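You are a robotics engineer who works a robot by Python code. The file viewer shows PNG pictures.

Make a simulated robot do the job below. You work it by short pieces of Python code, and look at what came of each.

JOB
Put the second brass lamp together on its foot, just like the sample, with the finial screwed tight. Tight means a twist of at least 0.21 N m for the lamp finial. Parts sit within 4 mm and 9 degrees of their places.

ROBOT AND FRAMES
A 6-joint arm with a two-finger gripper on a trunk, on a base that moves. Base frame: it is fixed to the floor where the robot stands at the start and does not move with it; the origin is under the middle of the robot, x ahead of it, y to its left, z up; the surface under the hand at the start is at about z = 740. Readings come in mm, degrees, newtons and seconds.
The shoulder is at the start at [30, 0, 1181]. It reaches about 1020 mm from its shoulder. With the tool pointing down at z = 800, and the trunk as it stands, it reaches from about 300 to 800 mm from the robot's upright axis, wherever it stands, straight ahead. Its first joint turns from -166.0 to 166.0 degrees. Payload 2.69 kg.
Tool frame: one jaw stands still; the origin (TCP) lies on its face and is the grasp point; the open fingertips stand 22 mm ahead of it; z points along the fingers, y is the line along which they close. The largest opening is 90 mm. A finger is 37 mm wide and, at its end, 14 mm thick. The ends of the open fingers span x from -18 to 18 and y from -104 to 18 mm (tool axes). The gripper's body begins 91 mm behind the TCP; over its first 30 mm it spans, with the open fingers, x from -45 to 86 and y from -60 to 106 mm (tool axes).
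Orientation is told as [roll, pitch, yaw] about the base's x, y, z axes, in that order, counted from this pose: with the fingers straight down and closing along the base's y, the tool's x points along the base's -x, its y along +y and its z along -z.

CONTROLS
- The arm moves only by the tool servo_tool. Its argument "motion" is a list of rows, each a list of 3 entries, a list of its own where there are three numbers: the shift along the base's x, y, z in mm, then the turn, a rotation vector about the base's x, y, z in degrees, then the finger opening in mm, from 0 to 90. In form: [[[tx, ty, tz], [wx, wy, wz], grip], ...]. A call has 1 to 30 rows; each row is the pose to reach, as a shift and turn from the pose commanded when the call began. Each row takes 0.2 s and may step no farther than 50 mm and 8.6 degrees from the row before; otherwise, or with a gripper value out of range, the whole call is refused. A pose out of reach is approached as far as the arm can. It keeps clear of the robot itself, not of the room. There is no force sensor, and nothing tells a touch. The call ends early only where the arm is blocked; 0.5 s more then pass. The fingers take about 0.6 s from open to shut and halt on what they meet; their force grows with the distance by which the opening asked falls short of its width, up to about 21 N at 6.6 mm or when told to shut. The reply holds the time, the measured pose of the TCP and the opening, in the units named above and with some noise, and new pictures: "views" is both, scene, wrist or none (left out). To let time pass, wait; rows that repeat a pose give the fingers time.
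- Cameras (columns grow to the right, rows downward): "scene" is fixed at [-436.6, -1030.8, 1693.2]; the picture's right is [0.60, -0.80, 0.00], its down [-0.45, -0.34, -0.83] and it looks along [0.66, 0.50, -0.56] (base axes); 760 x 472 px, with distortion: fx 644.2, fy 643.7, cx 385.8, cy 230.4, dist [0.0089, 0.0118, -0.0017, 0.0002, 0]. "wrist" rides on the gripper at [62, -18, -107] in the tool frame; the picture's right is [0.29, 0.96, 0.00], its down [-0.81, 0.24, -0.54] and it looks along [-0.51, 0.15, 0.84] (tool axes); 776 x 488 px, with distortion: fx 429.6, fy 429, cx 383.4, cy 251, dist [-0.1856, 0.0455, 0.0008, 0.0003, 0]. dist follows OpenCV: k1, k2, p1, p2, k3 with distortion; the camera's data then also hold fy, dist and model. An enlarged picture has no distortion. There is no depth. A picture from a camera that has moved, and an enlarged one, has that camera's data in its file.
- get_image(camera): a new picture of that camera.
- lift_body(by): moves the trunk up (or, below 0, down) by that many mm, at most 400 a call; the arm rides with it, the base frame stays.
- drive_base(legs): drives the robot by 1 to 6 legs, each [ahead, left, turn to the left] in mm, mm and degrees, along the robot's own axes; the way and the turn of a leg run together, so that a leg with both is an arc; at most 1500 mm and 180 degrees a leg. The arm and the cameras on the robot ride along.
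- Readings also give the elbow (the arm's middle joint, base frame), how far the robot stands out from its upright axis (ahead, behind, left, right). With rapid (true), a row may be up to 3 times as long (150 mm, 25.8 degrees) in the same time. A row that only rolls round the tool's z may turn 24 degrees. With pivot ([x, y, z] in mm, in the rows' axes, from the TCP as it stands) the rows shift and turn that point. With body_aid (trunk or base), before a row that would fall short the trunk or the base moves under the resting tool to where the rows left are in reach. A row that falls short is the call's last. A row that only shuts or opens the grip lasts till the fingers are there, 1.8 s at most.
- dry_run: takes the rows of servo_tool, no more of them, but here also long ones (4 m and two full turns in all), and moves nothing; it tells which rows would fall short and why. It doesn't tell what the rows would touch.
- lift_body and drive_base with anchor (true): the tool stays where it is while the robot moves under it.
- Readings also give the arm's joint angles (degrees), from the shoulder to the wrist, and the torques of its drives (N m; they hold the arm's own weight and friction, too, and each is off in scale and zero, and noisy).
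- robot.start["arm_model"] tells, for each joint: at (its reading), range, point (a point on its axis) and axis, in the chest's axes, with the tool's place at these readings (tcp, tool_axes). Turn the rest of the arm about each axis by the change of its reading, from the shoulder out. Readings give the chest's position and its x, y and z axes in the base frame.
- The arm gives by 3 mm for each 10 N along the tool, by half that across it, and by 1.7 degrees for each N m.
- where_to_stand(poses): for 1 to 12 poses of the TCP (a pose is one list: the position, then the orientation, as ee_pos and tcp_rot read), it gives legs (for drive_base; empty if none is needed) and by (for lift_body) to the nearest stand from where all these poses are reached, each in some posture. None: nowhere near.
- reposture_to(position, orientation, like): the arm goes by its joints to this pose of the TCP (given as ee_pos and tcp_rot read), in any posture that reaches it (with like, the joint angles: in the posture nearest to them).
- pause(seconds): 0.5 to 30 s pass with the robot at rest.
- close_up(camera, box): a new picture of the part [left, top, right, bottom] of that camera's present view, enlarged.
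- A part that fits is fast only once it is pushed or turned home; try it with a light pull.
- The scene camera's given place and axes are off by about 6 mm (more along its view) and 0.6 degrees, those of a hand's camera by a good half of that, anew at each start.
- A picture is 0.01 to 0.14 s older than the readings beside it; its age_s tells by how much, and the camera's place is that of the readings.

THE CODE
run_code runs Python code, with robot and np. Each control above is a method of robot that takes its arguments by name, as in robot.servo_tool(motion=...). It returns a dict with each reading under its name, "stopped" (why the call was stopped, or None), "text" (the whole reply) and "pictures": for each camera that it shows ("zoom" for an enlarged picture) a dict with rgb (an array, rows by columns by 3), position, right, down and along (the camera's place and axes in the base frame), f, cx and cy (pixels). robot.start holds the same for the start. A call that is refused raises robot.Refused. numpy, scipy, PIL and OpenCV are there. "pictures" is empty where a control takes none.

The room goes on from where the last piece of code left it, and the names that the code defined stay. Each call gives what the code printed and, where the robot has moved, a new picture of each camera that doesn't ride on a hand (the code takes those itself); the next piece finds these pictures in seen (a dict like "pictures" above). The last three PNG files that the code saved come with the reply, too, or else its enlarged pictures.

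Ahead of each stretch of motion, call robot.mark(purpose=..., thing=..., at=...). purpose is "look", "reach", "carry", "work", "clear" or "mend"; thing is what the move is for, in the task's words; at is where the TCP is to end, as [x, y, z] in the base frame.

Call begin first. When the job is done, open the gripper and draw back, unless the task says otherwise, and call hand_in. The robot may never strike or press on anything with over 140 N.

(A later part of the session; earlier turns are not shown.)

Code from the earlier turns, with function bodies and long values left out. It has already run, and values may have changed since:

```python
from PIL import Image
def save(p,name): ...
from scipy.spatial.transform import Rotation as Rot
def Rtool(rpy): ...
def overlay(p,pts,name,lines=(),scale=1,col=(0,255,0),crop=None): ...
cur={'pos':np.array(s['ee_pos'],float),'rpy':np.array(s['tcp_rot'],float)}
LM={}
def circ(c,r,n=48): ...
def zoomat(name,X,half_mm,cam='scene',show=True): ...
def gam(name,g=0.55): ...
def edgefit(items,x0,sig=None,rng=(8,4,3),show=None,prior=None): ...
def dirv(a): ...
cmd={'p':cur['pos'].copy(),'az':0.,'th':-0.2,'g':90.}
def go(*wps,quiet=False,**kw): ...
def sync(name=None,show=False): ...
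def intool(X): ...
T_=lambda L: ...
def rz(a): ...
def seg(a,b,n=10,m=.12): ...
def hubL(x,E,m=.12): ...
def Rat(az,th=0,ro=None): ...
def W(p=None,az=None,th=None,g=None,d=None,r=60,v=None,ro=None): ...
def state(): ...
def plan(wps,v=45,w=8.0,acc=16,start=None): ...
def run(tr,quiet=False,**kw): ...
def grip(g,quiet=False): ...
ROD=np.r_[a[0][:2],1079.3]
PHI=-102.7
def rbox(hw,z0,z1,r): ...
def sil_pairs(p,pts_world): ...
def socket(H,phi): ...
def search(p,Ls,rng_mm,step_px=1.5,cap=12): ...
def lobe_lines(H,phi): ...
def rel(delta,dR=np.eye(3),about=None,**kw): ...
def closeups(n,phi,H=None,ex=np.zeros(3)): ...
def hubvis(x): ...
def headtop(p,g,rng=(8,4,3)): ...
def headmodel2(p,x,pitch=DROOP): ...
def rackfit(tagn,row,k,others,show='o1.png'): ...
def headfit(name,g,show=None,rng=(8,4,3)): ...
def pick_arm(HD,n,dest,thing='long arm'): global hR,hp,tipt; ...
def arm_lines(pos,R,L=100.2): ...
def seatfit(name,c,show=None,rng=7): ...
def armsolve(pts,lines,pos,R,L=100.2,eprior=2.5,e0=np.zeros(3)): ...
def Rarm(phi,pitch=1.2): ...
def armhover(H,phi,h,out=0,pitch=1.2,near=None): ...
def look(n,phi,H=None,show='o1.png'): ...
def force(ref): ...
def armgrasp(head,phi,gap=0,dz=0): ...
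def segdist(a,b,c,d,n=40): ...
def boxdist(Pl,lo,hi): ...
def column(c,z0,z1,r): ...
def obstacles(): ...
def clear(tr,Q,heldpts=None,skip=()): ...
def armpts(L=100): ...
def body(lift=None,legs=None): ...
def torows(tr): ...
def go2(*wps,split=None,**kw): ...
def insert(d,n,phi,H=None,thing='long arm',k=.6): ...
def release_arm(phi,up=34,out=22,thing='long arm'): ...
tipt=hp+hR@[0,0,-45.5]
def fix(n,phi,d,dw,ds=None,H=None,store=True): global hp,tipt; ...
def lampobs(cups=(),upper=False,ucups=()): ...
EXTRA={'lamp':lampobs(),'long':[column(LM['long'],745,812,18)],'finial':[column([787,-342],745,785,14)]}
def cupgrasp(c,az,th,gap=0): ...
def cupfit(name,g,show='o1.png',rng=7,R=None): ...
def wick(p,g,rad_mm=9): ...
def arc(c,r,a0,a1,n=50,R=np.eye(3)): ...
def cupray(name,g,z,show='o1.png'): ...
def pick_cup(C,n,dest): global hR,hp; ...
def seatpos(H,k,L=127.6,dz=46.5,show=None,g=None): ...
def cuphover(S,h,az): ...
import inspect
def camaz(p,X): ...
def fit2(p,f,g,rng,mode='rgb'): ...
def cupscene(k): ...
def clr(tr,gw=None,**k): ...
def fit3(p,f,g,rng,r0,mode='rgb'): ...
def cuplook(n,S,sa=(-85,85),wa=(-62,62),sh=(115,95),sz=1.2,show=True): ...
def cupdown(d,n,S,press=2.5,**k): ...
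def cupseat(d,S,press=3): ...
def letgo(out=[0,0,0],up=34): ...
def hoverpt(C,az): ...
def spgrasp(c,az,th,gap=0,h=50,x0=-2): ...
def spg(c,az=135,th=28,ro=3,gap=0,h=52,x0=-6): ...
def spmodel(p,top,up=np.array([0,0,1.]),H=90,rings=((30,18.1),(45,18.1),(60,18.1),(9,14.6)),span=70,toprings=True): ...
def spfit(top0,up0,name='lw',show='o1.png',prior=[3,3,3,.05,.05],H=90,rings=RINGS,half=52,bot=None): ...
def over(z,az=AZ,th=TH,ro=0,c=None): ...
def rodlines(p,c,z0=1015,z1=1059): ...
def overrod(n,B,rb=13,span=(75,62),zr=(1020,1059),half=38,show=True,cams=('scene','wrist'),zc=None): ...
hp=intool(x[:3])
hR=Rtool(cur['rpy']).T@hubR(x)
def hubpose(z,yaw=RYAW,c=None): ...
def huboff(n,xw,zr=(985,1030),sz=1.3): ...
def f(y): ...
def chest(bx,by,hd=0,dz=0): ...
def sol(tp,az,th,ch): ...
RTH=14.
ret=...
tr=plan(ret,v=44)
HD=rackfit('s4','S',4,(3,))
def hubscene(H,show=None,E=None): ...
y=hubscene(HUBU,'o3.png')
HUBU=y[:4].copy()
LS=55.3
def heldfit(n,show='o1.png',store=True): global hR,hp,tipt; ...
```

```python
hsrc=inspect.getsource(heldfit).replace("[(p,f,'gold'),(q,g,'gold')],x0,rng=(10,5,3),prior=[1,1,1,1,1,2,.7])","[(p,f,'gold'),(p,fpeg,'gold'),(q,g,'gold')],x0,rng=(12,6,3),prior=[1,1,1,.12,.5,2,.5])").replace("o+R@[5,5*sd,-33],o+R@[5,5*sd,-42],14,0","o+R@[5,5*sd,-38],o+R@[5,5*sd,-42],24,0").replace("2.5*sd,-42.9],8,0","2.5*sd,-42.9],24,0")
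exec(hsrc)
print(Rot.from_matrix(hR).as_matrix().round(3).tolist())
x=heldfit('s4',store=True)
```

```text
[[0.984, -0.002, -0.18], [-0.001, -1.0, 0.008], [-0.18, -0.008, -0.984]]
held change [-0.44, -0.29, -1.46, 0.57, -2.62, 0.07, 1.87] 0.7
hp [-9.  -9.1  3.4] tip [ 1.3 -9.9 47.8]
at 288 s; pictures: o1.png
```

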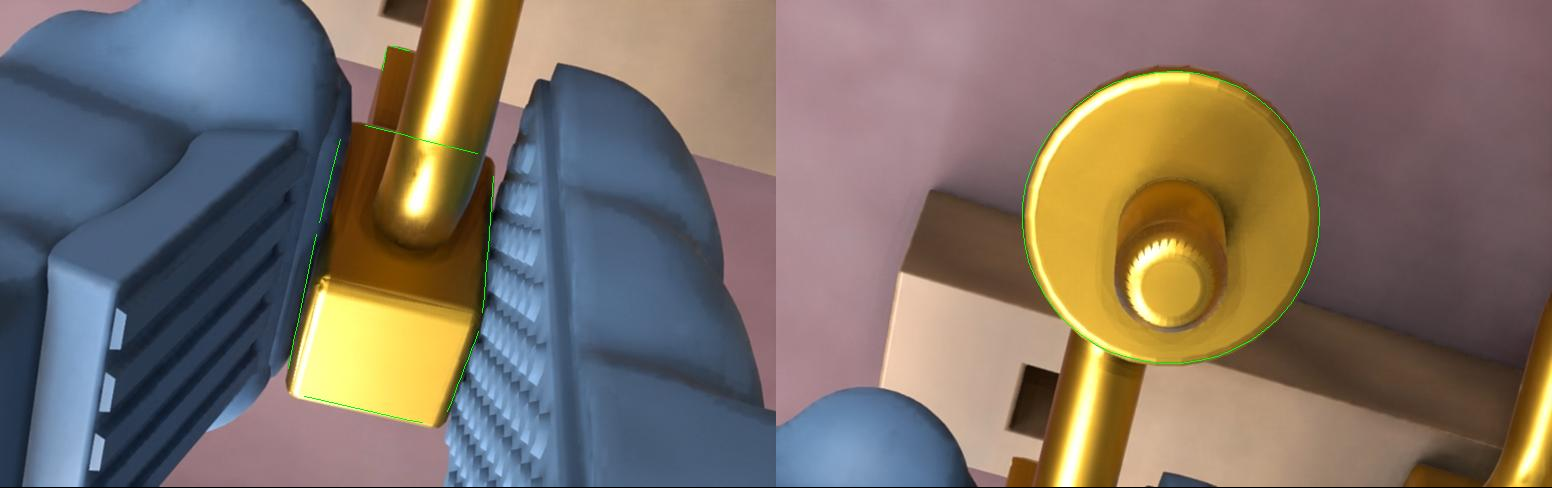

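```python
robot.mark(purpose='carry',thing='short arm',at=list(socket(HUBU,76)+[0,0,26]))
go(W(d=[-6,-14,40],r=25),W(d=[-10,-36,20],az=60),v=30)
body(lift=140);body(legs=[[-59,-281,0]])
tp,a,t,r=armhover(HUBU,76,12,near=-104);print(tp,a,t,r)
```

```text
t 289.0 pos [563.7 304.6 894.8] err [-0.7 -2.4  2.2] [0.35, 0.24, 0.04] g 15.1 q [-20.0, 28.0, 0.0, 117.0, 22.4, 25.6, -59.5] tq [-0.35, -20.76, 1.14, -6.57, 0.1, -0.3, 0.17] 
None [ 563.8  305.4 1033.5] [0.4 0.2 0. ] [57.2, 92.2, 0.1] [61.8, 92.8, 1211.0] [-20.0, 28.1, 0.0, 117.0, 22.4, 25.6, -59.5]
None [ 501.7   25.3 1033. ] [0.3 0.2 0. ] [-2.7, -188.5, -0.1] [1.1, -188.7, 1211.8] [-20.1, 28.1, 0.0, 117.0, 22.2, 25.6, -59.4]
[ 641.6 -489.8 1058.3] -104.05460757966574 14.205608098546199 1.028965050254714
at 293 s; pictures: scene
```

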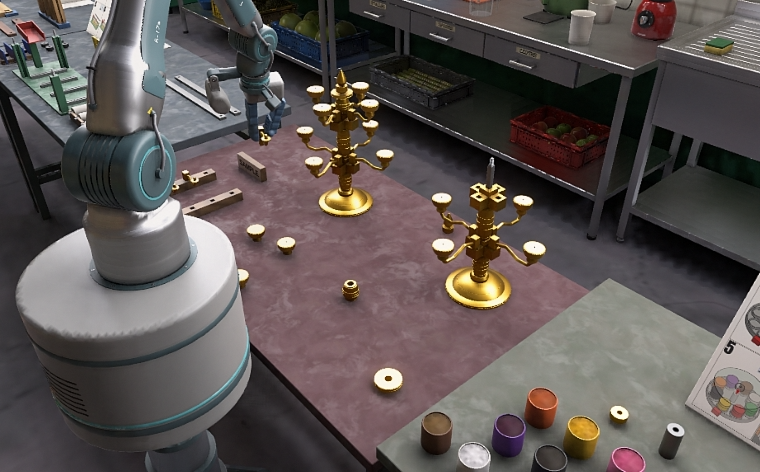

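```python
EXTRA['hubU']=[column(ROD,980,992,36)]
hR=Rot.from_rotvec(hR@[0,1.1,0],degrees=True).as_matrix()@hR;tipt=hp+hR@[0,0,-45.5]
tp,a,t,r=armhover(HUBU,76,12,near=-104);print(tp,a,t,r)
wps=[W([500,-200,1075],az=-15,r=110),W(tp+62*dirv(100)+[0,0,22],az=a+6,th=t,ro=r,r=40),W(tp+[0,0,-1],az=a,v=14)]
tr=plan(wps,v=42);Q=clr(tr,16,heldpts=armpts(55));print(np.c_[tr[:,:4],Q[:,3:]].round())
```

```text
[ 641.6 -489.8 1058.5] -104.0743531211038 13.10543159365969 1.0277270786136496
rows 26 err 0.0 min [-20.   19.1   0.   72.9 -17.   19.9 -56.6] max [ 21.7  48.6   0.  126.   21.1  56.7  90.8] step [2.1 2.9 0.  5.5 4.  3.8 9.2]
clearances under 40 mm: {('rod', 'fingers'): (3, 25), ('hubU', 'fingers'): (12, 25), ('hubU', 'held'): (-8, 25), ('rod', 'held'): (12, 25), ('spacer', 'held'): (23, 25)}
[[ 502.   22. 1032.   58.  117.   21.   25.  -57.]
 [ 502.    7. 1035.   53.  118.   20.   24.  -52.]
 [ 502.  -15. 1039.   46.  120.   18.   22.  -45.]
 [ 502.  -38. 1044.   38.  122.   15.   21.  -37.]
 [ 501.  -62. 1048.   31.  123.   12.   20.  -29.]
 [ 501.  -85. 1053.   23.  124.    9.   20.  -20.]
 [ 501. -108. 1057.   15.  125.    5.   20.  -10.]
 [ 501. -132. 1062.    7.  126.    1.   20.   -1.]
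 [ 501. -155. 1066.   -0.  126.   -3.   21.    8.]
 [ 504. -178. 1070.   -8.  125.   -7.   22.   16.]
 [ 509. -200. 1072.  -16.  124.  -10.   23.   25.]
 [ 516. -223. 1075.  -23.  122.  -12.   25.   32.]
 [ 526. -244. 1076.  -31.  120.  -14.   27.   39.]
 [ 538. -266. 1077.  -39.  117.  -15.   29.   46.]
 [ 550. -287. 1077.  -47.  113.  -16.   32.   53.]
 [ 562. -308. 1078.  -54.  110.  -17.   34.   59.]
 [ 574. -329. 1078.  -62.  106.  -17.   37.   65.]
 [ 586. -351. 1079.  -70.  101.  -17.   40.   70.]
 [ 598. -372. 1079.  -77.   97.  -17.   44.   76.]
 [ 610. -393. 1080.  -85.   91.  -17.   48.   81.]
 [ 622. -414. 1080.  -93.   86.  -16.   51.   87.]
 [ 631. -438. 1076.  -98.   81.  -16.   54.   90.]
 [ 636. -456. 1070. -101.   78.  -16.   55.   90.]
 [ 638. -468. 1066. -102.   76.  -16.   56.   91.]
 [ 640. -481. 1061. -103.   74.  -15.   56.   91.]
 [ 642. -490. 1058. -104.   73.  -15.   57.   91.]]
at 293 s; pictures: none, as the robot has not moved
```

```python
run(tr);sync('w1',True);d=look('s4',76,HUBU)
p=zoomat('sa',T_(hp)+20*dirv(76)-[0,0,22],48,show=False);overlay(p,[],'o1.png',arm_lines(T_(hp),Rtool(cur['rpy'])@hR,LS))
```

```text
t 299.7 pos [ 639.2 -493.1 1061.7] err [-2.4 -3.2  4.2] [-0.59, -0.26, 0.03] g 15.1 q [21.7, 47.3, 0.0, 74.3, -16.1, 55.9, 91.4] tq [-0.37, -31.0, 1.26, -8.35, -0.51, -0.1, 0.0] 
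wrist hub shift [-4.69, -3.32, 3.8, 0.16] 0.41 7.3
tip-socket [ 2.5 -0.4 11.4] radial/tangential [ 0.2 -2.5 11.4] arm turn [-0.4  1.7  0. ] rod in tool [-61.5  -8.3 -90.1]
at 300 s; pictures: scene, o2.png, o3.png, o1.png
```

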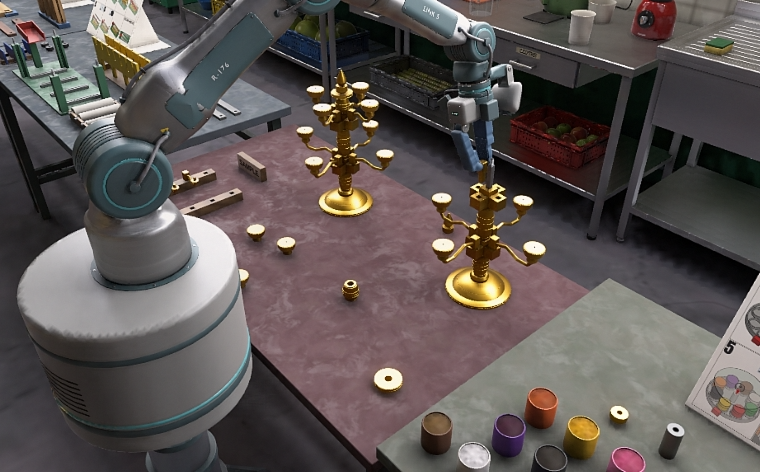

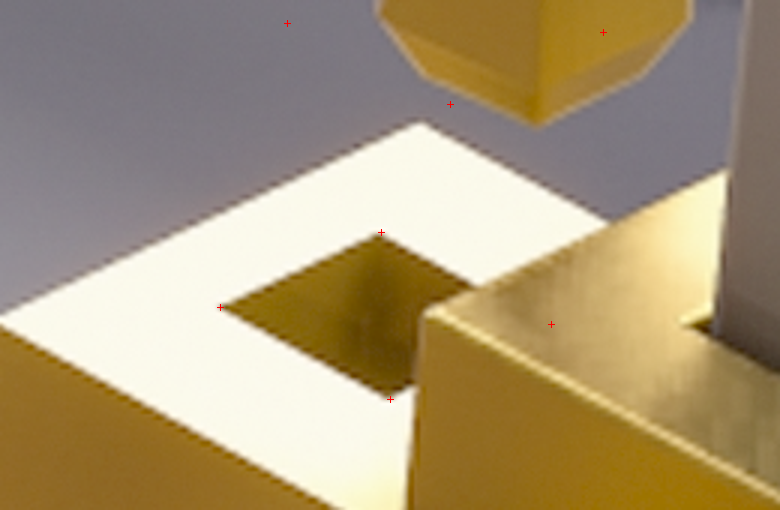

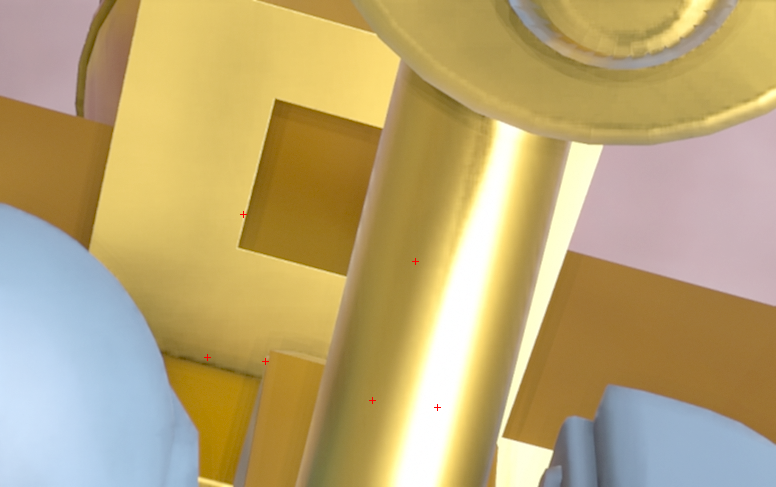

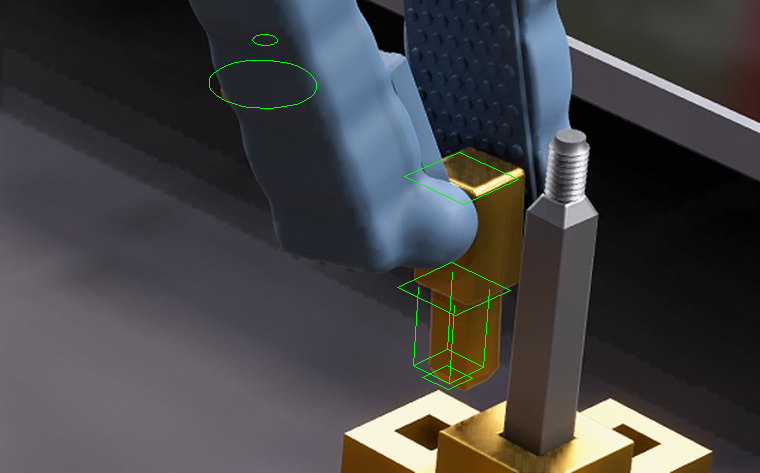

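```python
d=fix('s4',76,d,np.array([-27,105.]),np.array([91,-12.]),HUBU,store=False)
p=zoomat('sb',socket(HUBU,76)+d+[0,0,24],28,show=False);p['rgb']=((p['rgb']/255.)**.6*255).astype(np.uint8)
Rw=Rtool(cur['rpy'])@hR;top=socket(HUBU,76)+d+Rw@[0,0,45.5]
Im=Image.fromarray(p['rgb']).resize((1520,946),Image.BICUBIC);Im.save('o2.png');overlay(p,np.vstack([L[:4] for L in arm_lines(top,Rw,LS)[:3]]),'o1.png',scale=2)
```

```text
corr [-1.4 -5.2  3.1] res [-0.2 -0.3  0.4 -0.2] -> radial/tangential/height [-5.2 -2.4 14.5]
at 300 s; pictures: o2.png, o1.png
```

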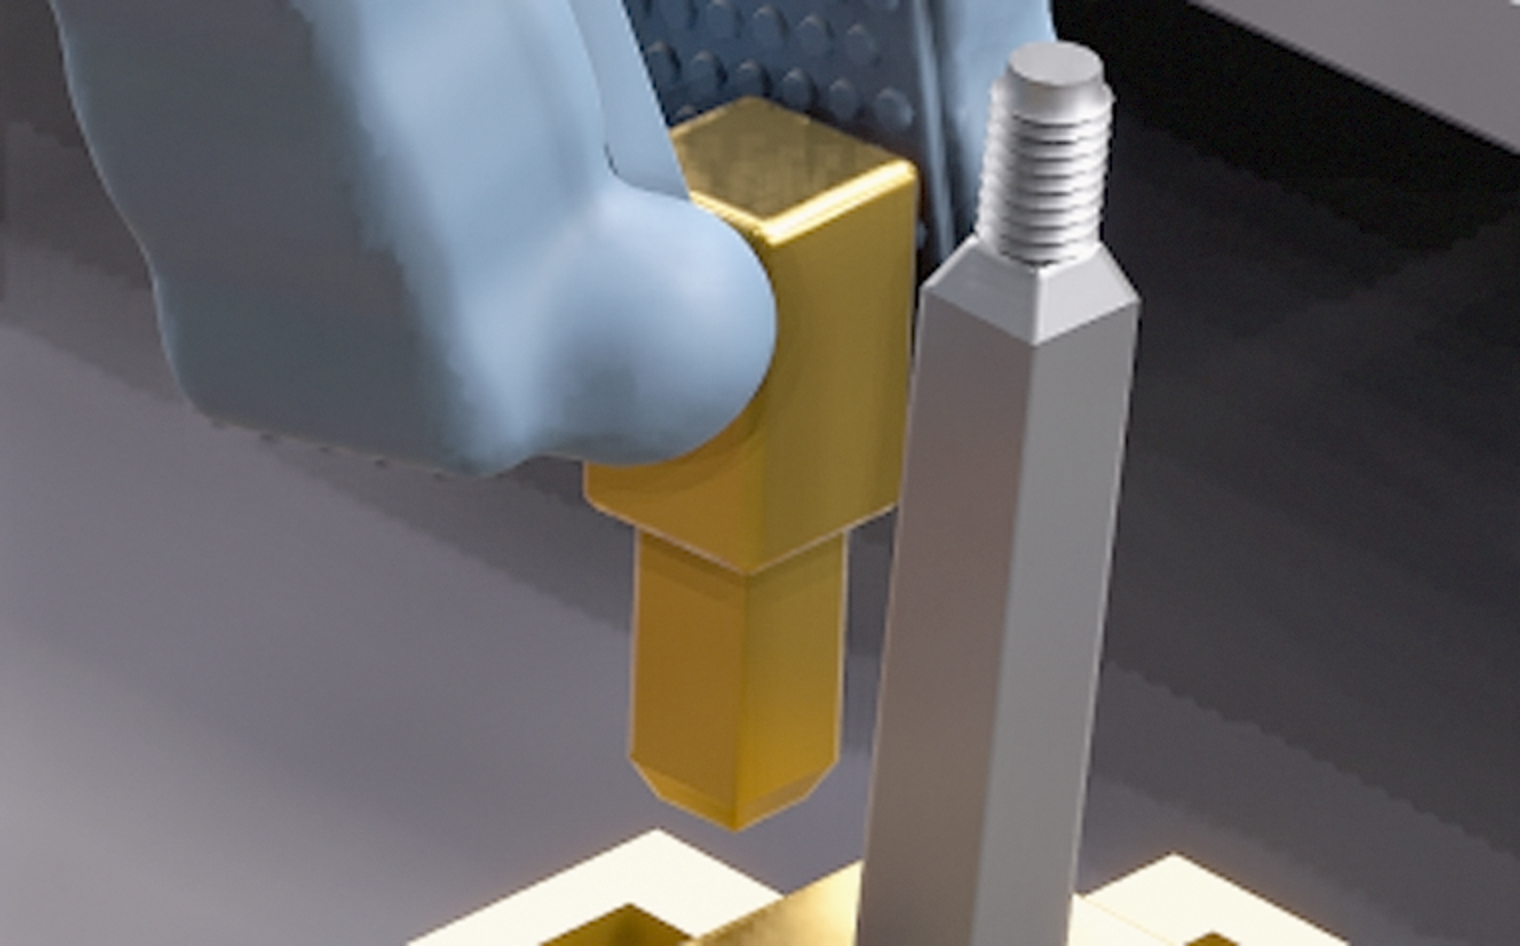

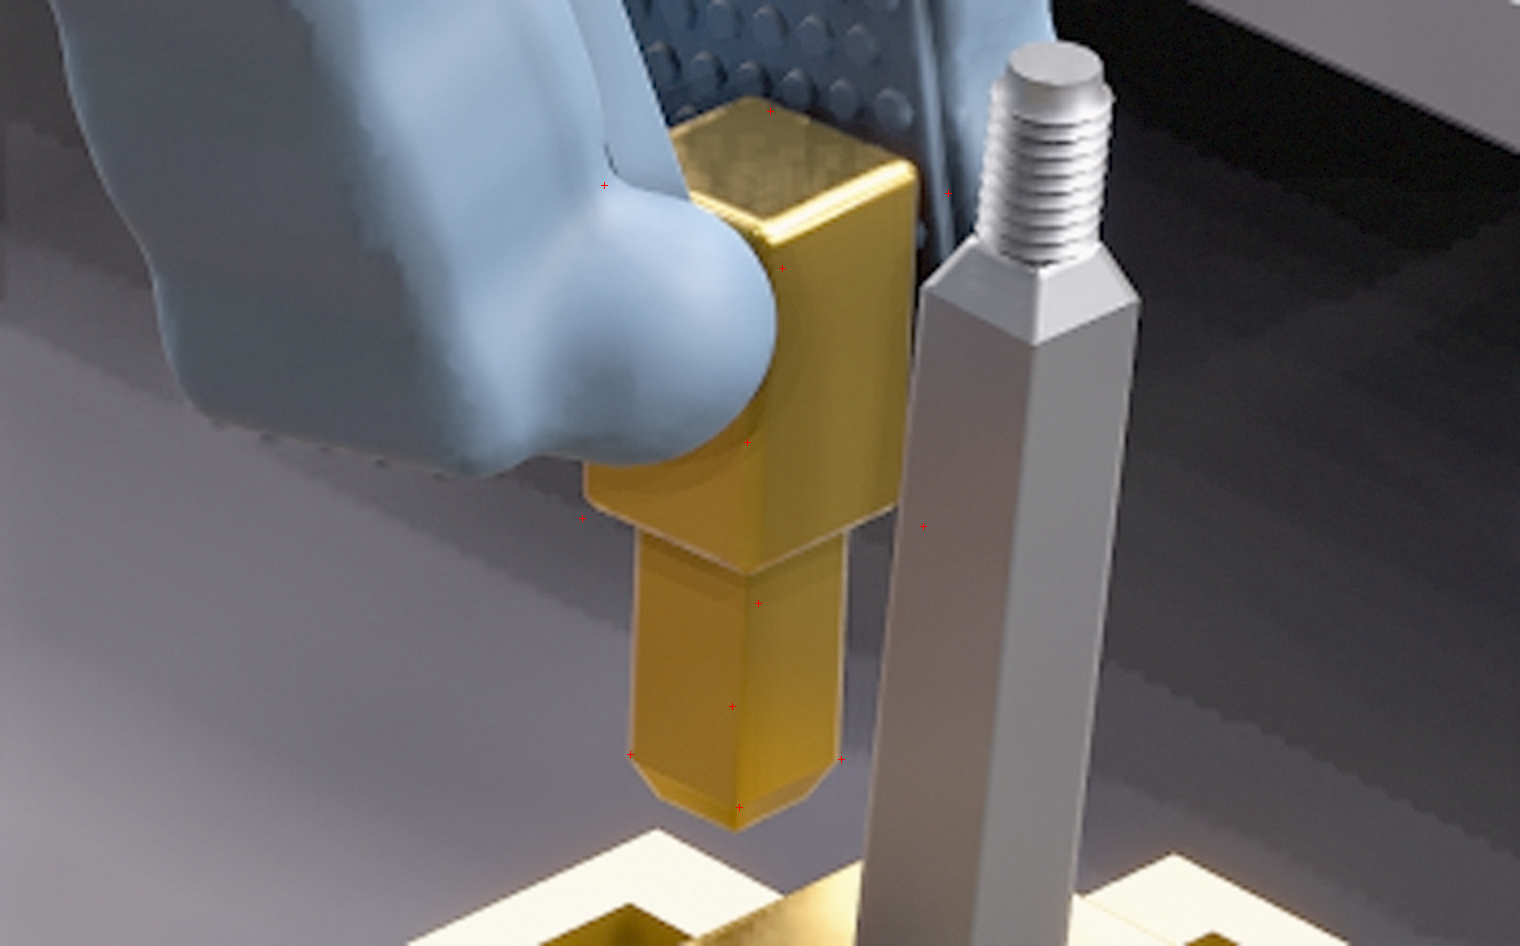

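```python
def repitch(dp):
    global hR,hp
    hR=hR@Rot.from_euler('y',dp,degrees=True).as_matrix();hp=tipt-hR@[0,0,-45.5]
def align(d,phi,h,k=1.,pitch=1.2):
    dR=Rarm(phi,pitch)@(Rtool(cur['rpy'])@hR).T;print('turn',Rot.from_matrix(dR).as_rotvec(degrees=True))
    go(rel(np.array([-k*d[0],-k*d[1],-(d[2]-h)*.6]),dR,about=tipt,r=2),W(d=[0,0,-(d[2]-h)*.4]),v=5);sync()
def look2(n,phi,H,ex):
    d=T_(tipt)-ex-socket(H,phi);print('tip-socket',d,'radial/tangential',rz(-phi)@d,'arm turn',Rot.from_matrix(rz(-phi)@Rtool(cur['rpy'])@hR).as_rotvec(degrees=True));closeups(n,phi,H,ex);return d
EX=T_(tipt)-socket(HUBU,76)-d;print(EX)
repitch(2.4);align(d,76,5.5,k=.8)
d=look2('s4b',76,HUBU,EX)
```

```text
[-3.3  1.9  0.7]
turn [ 2.9 -0.3 -0. ]
t 300.4 pos [ 638.8 -491.2 1052.1] err [-1.7 -3.4  3.2] [-0.3, -0.27, 0.07] g 15.1 q [22.6, 48.0, 0.0, 73.9, -12.4, 55.9, 88.4] tq [-0.15, -30.83, 1.07, -8.4, -0.54, -0.22, 0.09] 
tip-socket [ 1.  -1.1  4.5] radial/tangential [-0.8 -1.2  4.5] arm turn [0.1 0.9 0.1]
at 300 s; pictures: scene, o2.png, o3.png
```

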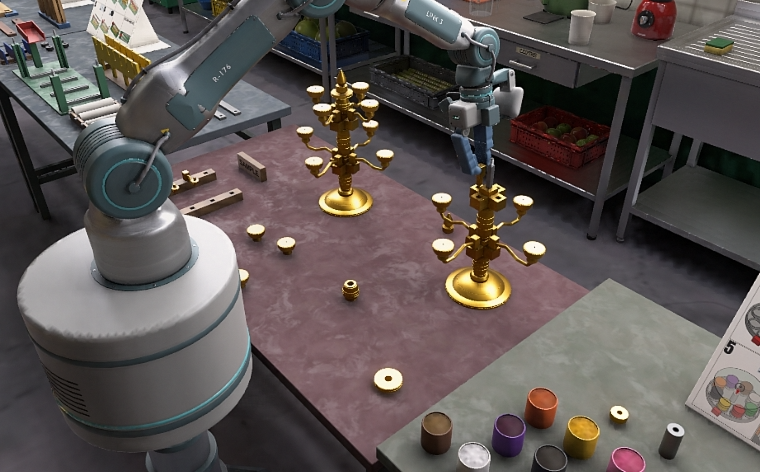

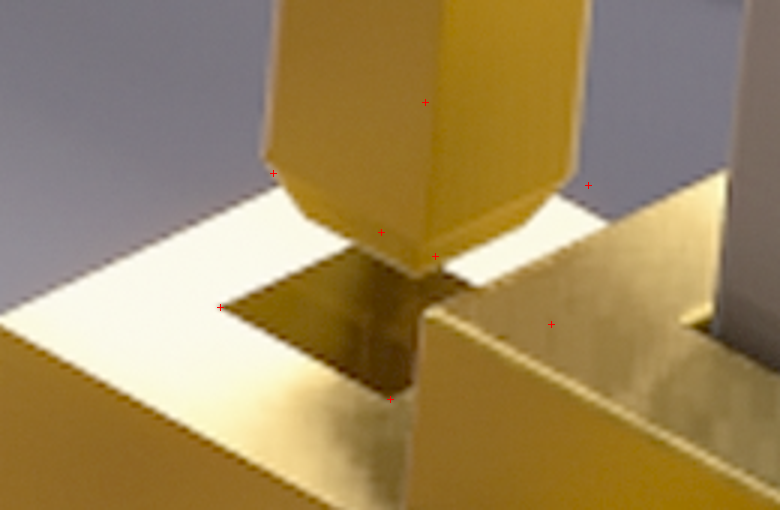

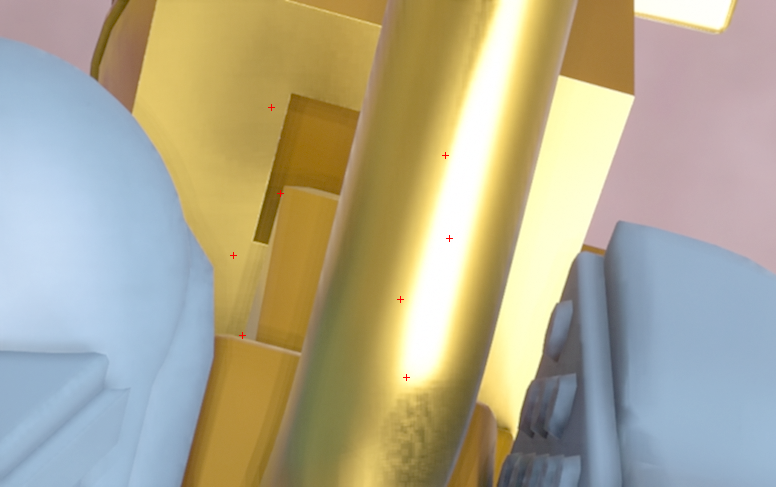

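```python
d=fix('s4b',76,d,np.array([-16,6.]),np.array([-9,-15.]),HUBU,store=False)
```

```text
corr [-0.8  0.2  1.1] res [ 0.2  0.2 -0.4  0.2] -> radial/tangential/height [-0.9 -0.3  5.5]
at 300 s; pictures: none, as the robot has not moved
```

```python
insert(d,'s4',76,HUBU,thing='short arm',k=.7);sync()
p=zoomat('sb',socket(HUBU,76)+[0,0,12],24,show=False);save(gam(p) if False else p,'o2.png')
```

```text
t 301.5 pos [ 638.3 -491.4 1039.8] err [-2.1 -4.3  2.4] [-0.39, -0.51, 0.09] g 15.1 q [22.6, 48.5, 0.0, 74.8, -12.6, 54.4, 88.7] tq [0.6, -29.3, 1.0, -6.98, -0.66, 0.35, 0.19] 
force 2.2697804420315815
t 302.8 pos [ 639.1 -490.3 1024.4] err [-1.3 -3.2  7. ] [-0.31, -0.26, 0.08] g 15.1 q [22.6, 50.2, 0.0, 74.4, -12.8, 53.5, 89.2] tq [0.05, -26.64, 0.89, -7.0, -0.43, -0.62, 0.12] 
force 6.203118388641429 depth 26.0
at 303 s; pictures: scene, ws4.png, o2.png
```

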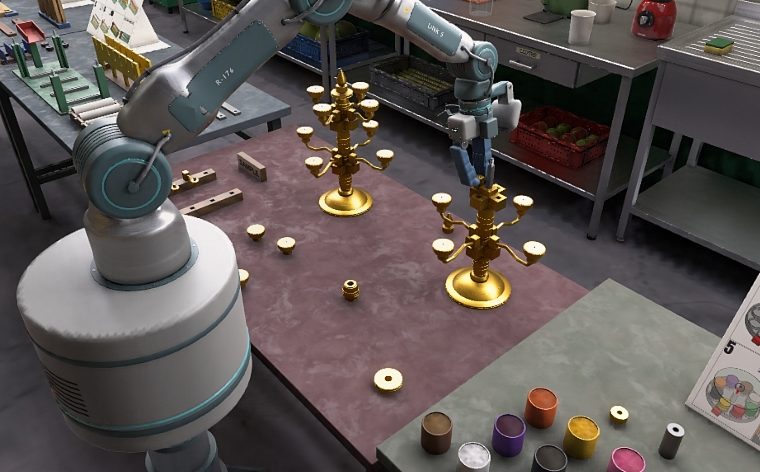

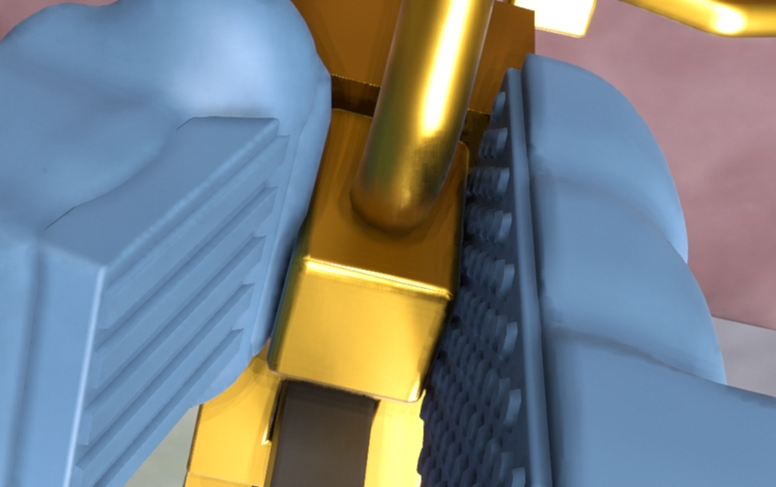

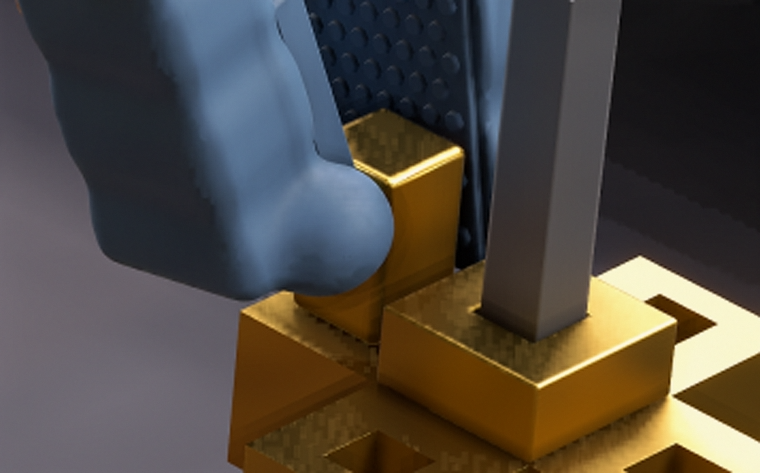

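```python
def release2(phi,up=36,out=18,dz=3):
    robot.mark(purpose='clear',thing='short arm',at=(cur['pos']+(out+8)*dirv(phi)+[0,0,60]).tolist())
    a=state();a[2]+=dz;b=a.copy();b[5]=27;run([a,b,b],True);return retw(phi,up,out)
def retw(phi,up=36,out=18):
    Rt_=Rat(cmd['az'],cmd['th']);zt=Rt_[:,2];return [W(d=2*Rt_[:,1]-3*zt,r=2,v=6),W(d=-up*zt,r=10,v=16),W(d=out*dirv(phi)+[0,0,25],v=24,r=15)]
def rackhover(k): return armgrasp(LM['S%dh'%k]+[2,2,0],PHI,3)+[0,0,50]+5*dirv(PHI)
hv=rackhover(3)
mid=[W([520,-290,1090],az=-52,th=12,ro=0,r=100),W([485,40,1040],az=22,r=130),W(hv+[-10,-50,60],az=72,th=RTH,r=45),W(hv,az=PHI+180,v=20)]
tr=plan(retw(76)+mid,v=46);Q=clr(tr,27);clear(tr[5:],Q[5:]);print(np.c_[tr[:,:4],Q[:,3:]].round())
```

```text
rows 31 err 0.0 min [-46.4  20.5   0.   63.6 -15.   21.1 -40.7] max [ 22.1  71.1   0.  122.9  13.   59.2  89.4] step [3.8 5.2 0.  7.8 2.9 4.5 7.4]
clearances under 40 mm: {('rod', 'fingers'): (8, 0), ('spacer', 'fingers'): (16, 0), ('hubU', 'fingers'): (-16, 0)}
clearances under 40 mm: {}
[[ 643. -486. 1026. -104.   73.  -12.   55.   89.]
 [ 643. -483. 1041. -104.   73.  -12.   56.   89.]
 [ 644. -479. 1058. -104.   72.  -12.   58.   89.]
 [ 646. -464. 1077. -104.   73.  -12.   59.   89.]
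 [ 631. -440. 1082.  -97.   80.  -12.   56.   85.]
 [ 612. -414. 1083.  -89.   88.  -13.   51.   80.]
 [ 592. -388. 1085.  -82.   95.  -14.   47.   75.]
 [ 573. -362. 1086.  -74.  101.  -14.   43.   70.]
 [ 554. -336. 1087.  -66.  107.  -15.   40.   65.]
 [ 538. -308. 1087.  -58.  112.  -15.   37.   61.]
 [ 526. -278. 1086.  -50.  116.  -15.   34.   56.]
 [ 517. -245. 1083.  -42.  119.  -15.   32.   52.]
 [ 512. -211. 1078.  -34.  121.  -14.   30.   47.]
 [ 508. -176. 1073.  -26.  122.  -14.   28.   43.]
 [ 504. -141. 1067.  -19.  123.  -13.   26.   38.]
 [ 500. -106. 1062.  -11.  123.  -11.   25.   33.]
 [ 497.  -71. 1057.   -3.  123.  -10.   24.   28.]
 [ 493.  -36. 1051.    5.  122.   -8.   23.   22.]
 [ 491.    1. 1042.   13.  120.   -6.   23.   16.]
 [ 490.   39. 1031.   21.  118.   -4.   22.   10.]
 [ 490.   79. 1016.   29.  115.   -1.   21.    3.]
 [ 491.  120.  999.   36.  111.    1.   21.   -4.]
 [ 494.  160.  979.   44.  106.    4.   21.  -11.]
 [ 497.  200.  959.   51.  101.    7.   22.  -19.]
 [ 500.  241.  938.   58.   94.   10.   24.  -26.]
 [ 503.  281.  918.   66.   87.   12.   27.  -33.]
 [ 506.  312.  897.   71.   80.   13.   29.  -37.]
 [ 509.  332.  879.   74.   75.   13.   31.  -39.]
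 [ 511.  346.  864.   75.   70.   13.   32.  -40.]
 [ 514.  358.  849.   77.   66.   13.   33.  -40.]
 [ 515.  365.  840.   77.   64.   13.   34.  -41.]]
at 303 s; pictures: none, as the robot has not moved
```

```python
w0=release2(76);tr=plan(w0+mid,v=47,w=8.4);print(len(tr))
robot.mark(purpose='reach',thing='short arm',at=list(armgrasp(LM['S3h'],PHI)))
run(tr);sync('w1',True);HD=rackfit('s3','S',3,(2,))
y=hubscene(HUBU,'o3.png',E=[([-39,-13.75,0],[-39,13.75,0]),([-39,13.75,0],[-39,13.75,24]),([-39,-13.75,0],[-18,-13.75,0]),([-13.75,-39,0],[-13.75,-18,0]),([-13.75,-39,0],[13.75,-39,0]),([13.75,-39,0],[13.75,-39,24]),([-13.75,39,0],[-13.75,39,24]),([-39,-13.75,24],[-39,13.75,24]),([-13.75,-39,24],[13.75,-39,24]),([39,-13.75,24],[39,5,24])])
```

```text
30
t 310.8 pos [514.3 363.3 845.2] err [-1.  -1.6  4.8] [0.37, 0.02, -0.18] g 27.3 q [-46.2, 68.9, 0.0, 67.3, 14.0, 32.0, -42.0] tq [-0.12, -33.18, 0.71, -6.96, 0.28, -0.51, 0.02] 
head [531.73, 378.94, 793.16, -102.32] 0.7 tool [ -5.6 -13.6  55.2]
hub [623.36, -524.73, 975.66, -13.75, -0.07, -0.03] 0.28
at 311 s; pictures: scene, w1.png, o1.png, o3.png
```

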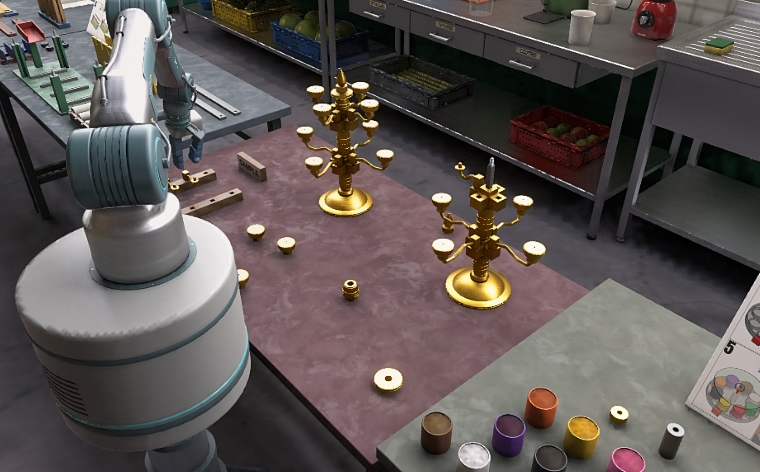

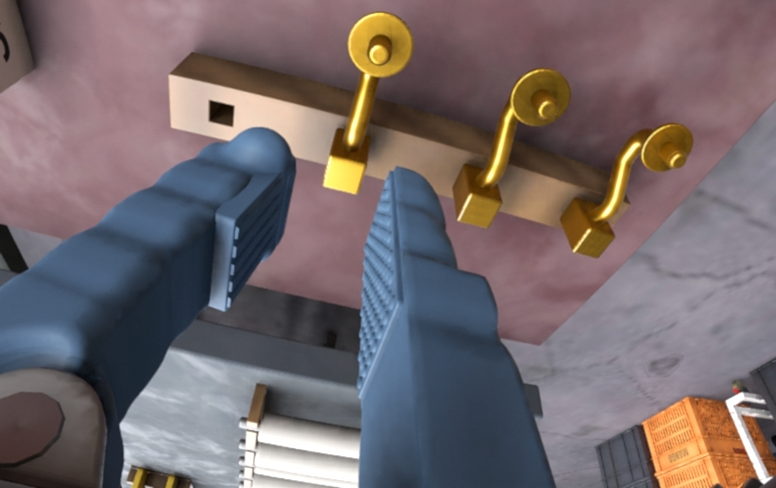

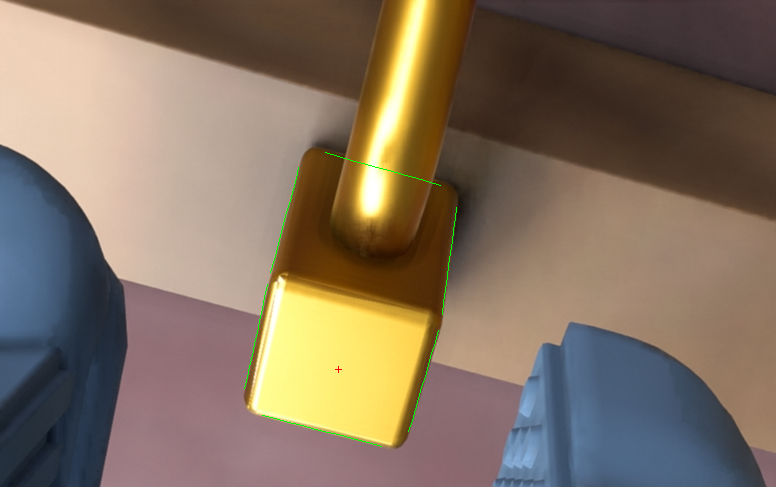

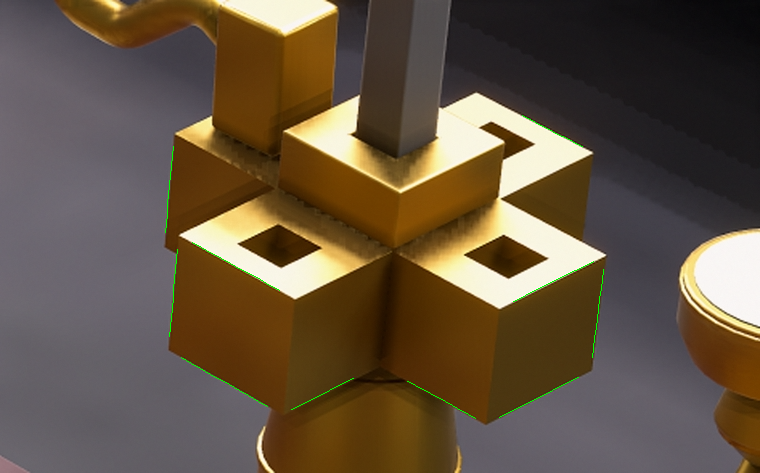

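```python
HUBU=y[:4].copy();DROOP=4.3
pick_arm(HD,'s3',socket(HUBU,-13.75)+[0,0,26],thing='short arm')
def upobs(ks,cups=()):
    L=[]
    for k in ks:
        a=HUBU[3]+90*k;c=HUBU[:3]
        L+=[column(c+83*dirv(a),1010,1026,11),column(c+27.7*dirv(a),1000,1016,10),(np.array([c*[1,1,0]+r_*dirv(a)+[0,0,1005] for r_ in np.linspace(35,75,12)]),6)]
        if k in cups: L+=[column(c+83*dirv(a),1030,1036,22.5)]
    return L
EXTRA['up']=upobs((1,));PH=HUBU[3]
tp,a,t,r=armhover(HUBU,PH,11,near=-194);print(tp,a,t,r)
wps=[W([505,300,910],az=58,r=50),W([490,0,1060],az=-22,r=130),W([560,-260,1150],az=-95,r=110),W([700,-410,1140],az=-155,r=70),W(tp+30*dirv(PH+20)+[0,0,26],az=a+5,th=t,ro=r,r=25),W(tp-[0,0,2],az=a,v=14)]
tr=plan(wps,v=46,w=8.4);Q=clr(tr,16,heldpts=armpts(55));print(np.c_[tr[:,:4],Q[:,3:]].round())
```

```text
t 312.3 pos [521.3 369.8 791.3] err [ 1.5 -4.3  2.3] [0.19, -0.01, -0.11] g 27.3 q [-46.3, 76.5, 0.0, 59.5, 14.1, 32.3, -42.4] tq [-0.05, -33.86, 0.91, -6.84, 0.33, -0.48, 0.04] 
head [532.41, 375.31, 791.9, -102.31] 0.55 tool [-7.7 -9.7  1.3]
last shift [ 0.  -1.3  0.4]
hp [-8.8 -9.4  2. ] tip [-1.  -9.4 46.8]
t 313.5 pos [519.4 369.3 791.4] err [-0.5 -3.5  2. ] [0.16, 0.2, -0.04] g 15.4 q [-46.3, 76.4, 0.0, 59.8, 14.1, 32.2, -42.5] tq [0.16, -33.49, 1.22, -6.65, 0.1, -0.27, 0.05] 
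t 315.0 pos [521.2 366.7 833.7] err [ 1.7 -4.5  2.4] [0.1, 0.22, -0.09] g 15.4 q [-46.1, 71.4, 0.0, 63.5, 13.7, 33.5, -42.1] tq [-1.1, -34.76, 0.64, -7.6, 0.22, -0.63, 0.12] 
[ 657.7 -542.8 1056.4] -193.87235804462398 11.084352905417958 0.021677318987041234
rows 36 err 6.8 min [-46.2  21.7   0.   11.6 -21.4  20.7 -39.5] max [ 28.5  77.6   0.  117.8  12.7 103.1 165.6] step [ 3.4  6.6  0.  14.7  4.7  7.9 11.1]
clearances under 40 mm: {('rod', 'fingers'): (3, 35), ('rod', 'held'): (11, 35), ('hubU', 'held'): (-10, 35), ('hubU', 'fingers'): (8, 35), ('up', 'fingers'): (12, 35), ('up', 'held'): (19, 35), ('spacer', 'held'): (21, 35)}
[[ 518.  364.  839.   76.   65.   13.   33.  -39.]
 [ 514.  346.  859.   71.   71.   12.   30.  -35.]
 [ 509.  319.  888.   63.   80.   10.   27.  -26.]
 [ 505.  288.  914.   55.   87.    6.   25.  -16.]
 [ 503.  257.  932.   46.   93.    3.   23.   -6.]
 [ 501.  225.  947.   38.   98.   -2.   21.    5.]
 [ 500.  194.  963.   30.  102.   -7.   21.   16.]
 [ 498.  163.  979.   21.  106.  -11.   21.   27.]
 [ 497.  131.  994.   13.  110.  -15.   22.   37.]
 [ 495.  100. 1010.    5.  113.  -18.   23.   46.]
 [ 494.   69. 1025.   -4.  115.  -20.   25.   54.]
 [ 494.   38. 1040.  -12.  117.  -21.   27.   60.]
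 [ 496.    7. 1054.  -20.  118.  -21.   29.   66.]
 [ 500.  -24. 1066.  -29.  118.  -21.   32.   71.]
 [ 505.  -54. 1078.  -37.  117.  -21.   34.   75.]
 [ 513.  -84. 1089.  -45.  116.  -21.   37.   80.]
 [ 521. -113. 1099.  -54.  115.  -20.   40.   84.]
 [ 529. -143. 1110.  -62.  112.  -20.   43.   88.]
 [ 537. -173. 1120.  -71.  110.  -19.   47.   91.]
 [ 545. -203. 1130.  -79.  107.  -18.   50.   95.]
 [ 555. -230. 1138.  -87.  103.  -17.   54.   99.]
 [ 568. -257. 1143.  -96.   98.  -17.   57.  104.]
 [ 583. -281. 1146. -104.   93.  -16.   61.  108.]
 [ 601. -303. 1147. -112.   87.  -15.   65.  113.]
 [ 620. -324. 1146. -121.   80.  -14.   69.  118.]
 [ 639. -345. 1144. -129.   72.  -13.   74.  123.]
 [ 659. -366. 1143. -137.   63.  -11.   79.  129.]
 [ 678. -387. 1141. -146.   52.  -10.   85.  134.]
 [ 690. -411. 1136. -154.   42.   -9.   91.  139.]
 [ 696. -439. 1126. -162.   32.   -8.   95.  144.]
 [ 694. -470. 1113. -171.   23.   -6.   99.  149.]
 [ 691. -502. 1099. -179.   12.   -5.  103.  155.]
 [ 687. -530. 1086. -186.   12.   -4.  101.  160.]
 [ 675. -541. 1071. -191.   12.   -3.  101.  163.]
 [ 665. -542. 1061. -193.   26.   -3.   93.  165.]
 [ 658. -543. 1054. -194.   33.   -3.   90.  166.]]
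at 315 s; pictures: scene, o1.png, o2.png
```

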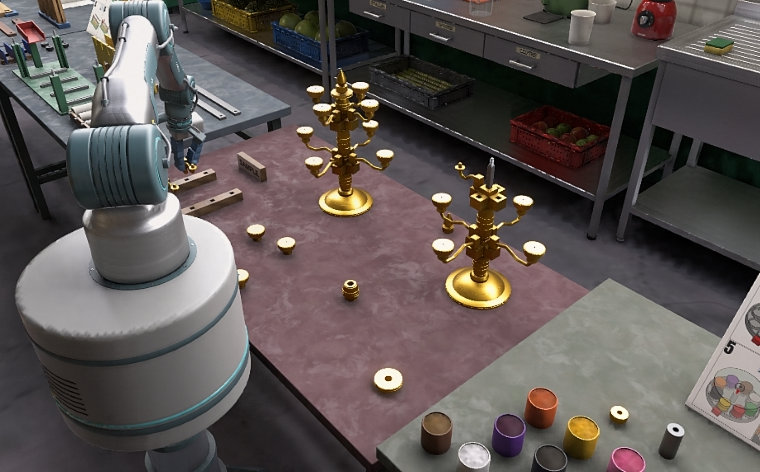

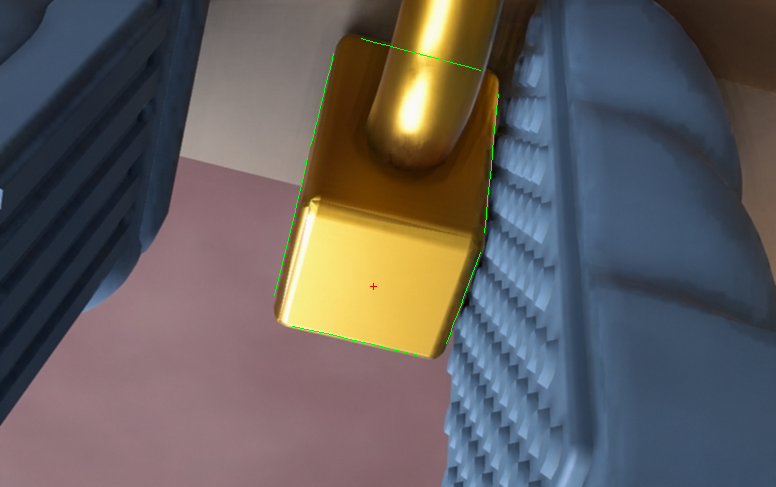

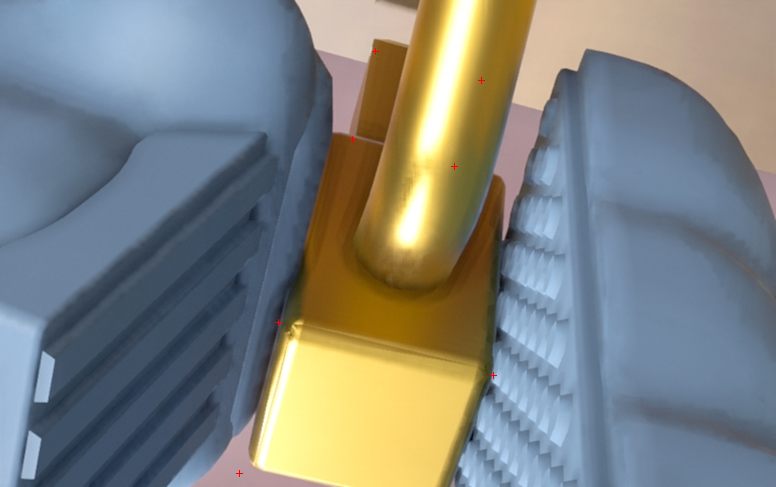

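```python
wps=[W([505,300,910],az=58,r=50),W([490,0,1060],az=-22,r=130),W([560,-250,1140],az=-95,th=9,r=110),W([672,-420,1130],az=-160,th=4,r=60),W([678,-520,1092],az=-187,th=6,ro=r,r=25),W(tp+[3,0,8],az=a,th=t,r=6,v=16),W(tp-[0,0,2],v=8)]
tr=plan(wps,v=46,w=8.4);Q=clr(tr,16,heldpts=armpts(55));clear(np.c_[tr[:-3,:5],tr[:-3,5]*0+16,tr[:-3,6]],Q[:-3],armpts(55));print(np.c_[tr[-12:,:5],Q[-12:,3:]].round())
```

```text
rows 37 err 0.0 min [-46.2  22.4   0.   30.4 -20.7  20.7 -39.5] max [ 28.5  70.6   0.  117.5  12.7  91.1 165.6] step [ 3.5  6.2  0.   8.5  4.7  3.7 11.1]
clearances under 40 mm: {('up', 'held'): (19, 36), ('rod', 'fingers'): (3, 36), ('rod', 'held'): (11, 36), ('hubU', 'held'): (-10, 36), ('hubU', 'fingers'): (8, 36), ('up', 'fingers'): (12, 36), ('spacer', 'held'): (21, 36)}
clearances under 40 mm: {('up', 'held'): (28, 33), ('rod', 'fingers'): (14, 33), ('rod', 'held'): (24, 33), ('hubU', 'held'): (19, 33), ('hubU', 'fingers'): (35, 33), ('up', 'fingers'): (38, 33)}
[[ 617. -337. 1135. -128.    6.   82.   -6.   64.  119.]
 [ 631. -358. 1134. -136.    6.   77.   -5.   67.  125.]
 [ 646. -380. 1132. -145.    5.   72.   -4.   69.  130.]
 [ 659. -402. 1131. -153.    5.   66.   -3.   72.  136.]
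 [ 669. -427. 1125. -161.    4.   60.   -3.   74.  143.]
 [ 674. -456. 1116. -170.    5.   54.   -2.   77.  149.]
 [ 676. -487. 1105. -178.    5.   48.   -2.   80.  154.]
 [ 677. -514. 1093. -185.    6.   41.   -2.   84.  160.]
 [ 671. -529. 1081. -190.    8.   35.   -2.   87.  163.]
 [ 665. -537. 1071. -192.   10.   32.   -3.   90.  164.]
 [ 660. -543. 1061. -194.   11.   30.   -3.   91.  166.]
 [ 658. -543. 1054. -194.   11.   33.   -3.   90.  166.]]
at 315 s; pictures: none, as the robot has not moved
```

```python
wps[-2]['p']=wps[-2]['p']+1.5*dirv(PH);wps[-1]['p']=wps[-1]['p']+1.5*dirv(PH)
tr=plan(wps,v=46,w=8.4);run(tr);sync('w1',False)
EX=np.array([0,0,1.5]);d=look2('s3',PH,HUBU,EX)
def leanpic(phi,d):
    p=zoomat('sb',socket(HUBU,phi)+d+[0,0,20],30,show=False);p['rgb']=((p['rgb']/255.)**.6*255).astype(np.uint8)
    Rw=Rtool(cur['rpy'])@hR;top=socket(HUBU,phi)+d+Rw@[0,0,45.5];overlay(p,[],'o1.png',arm_lines(top,Rw,LS)[4:8])
leanpic(PH,d)
```

```text
t 319.8 pos [ 533.7 -169.  1116.8] err [-2.3 -4.8  4.3] [-0.27, -0.45, -0.12] g 15.4 q [-7.5, 21.7, 0.0, 110.6, -15.3, 45.9, 88.1] tq [-0.38, -19.75, 1.15, -7.65, -0.47, -0.24, 0.12] 
t 324.0 pos [ 657.8 -549.3 1056.4] err [-1.3 -6.1  1.9] [-0.09, 0.23, 0.05] g 15.4 q [28.6, 68.3, 0.0, 32.5, -3.0, 90.2, 165.5] tq [0.34, -35.87, 0.83, -8.8, -0.27, 0.25, 0.02] 
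tip-socket [-0.1 -6.6  9.5] radial/tangential [ 1.5 -6.4  9.5] arm turn [-0.1  1.4  0. ]
at 324 s; pictures: scene, o2.png, o3.png, o1.png
```

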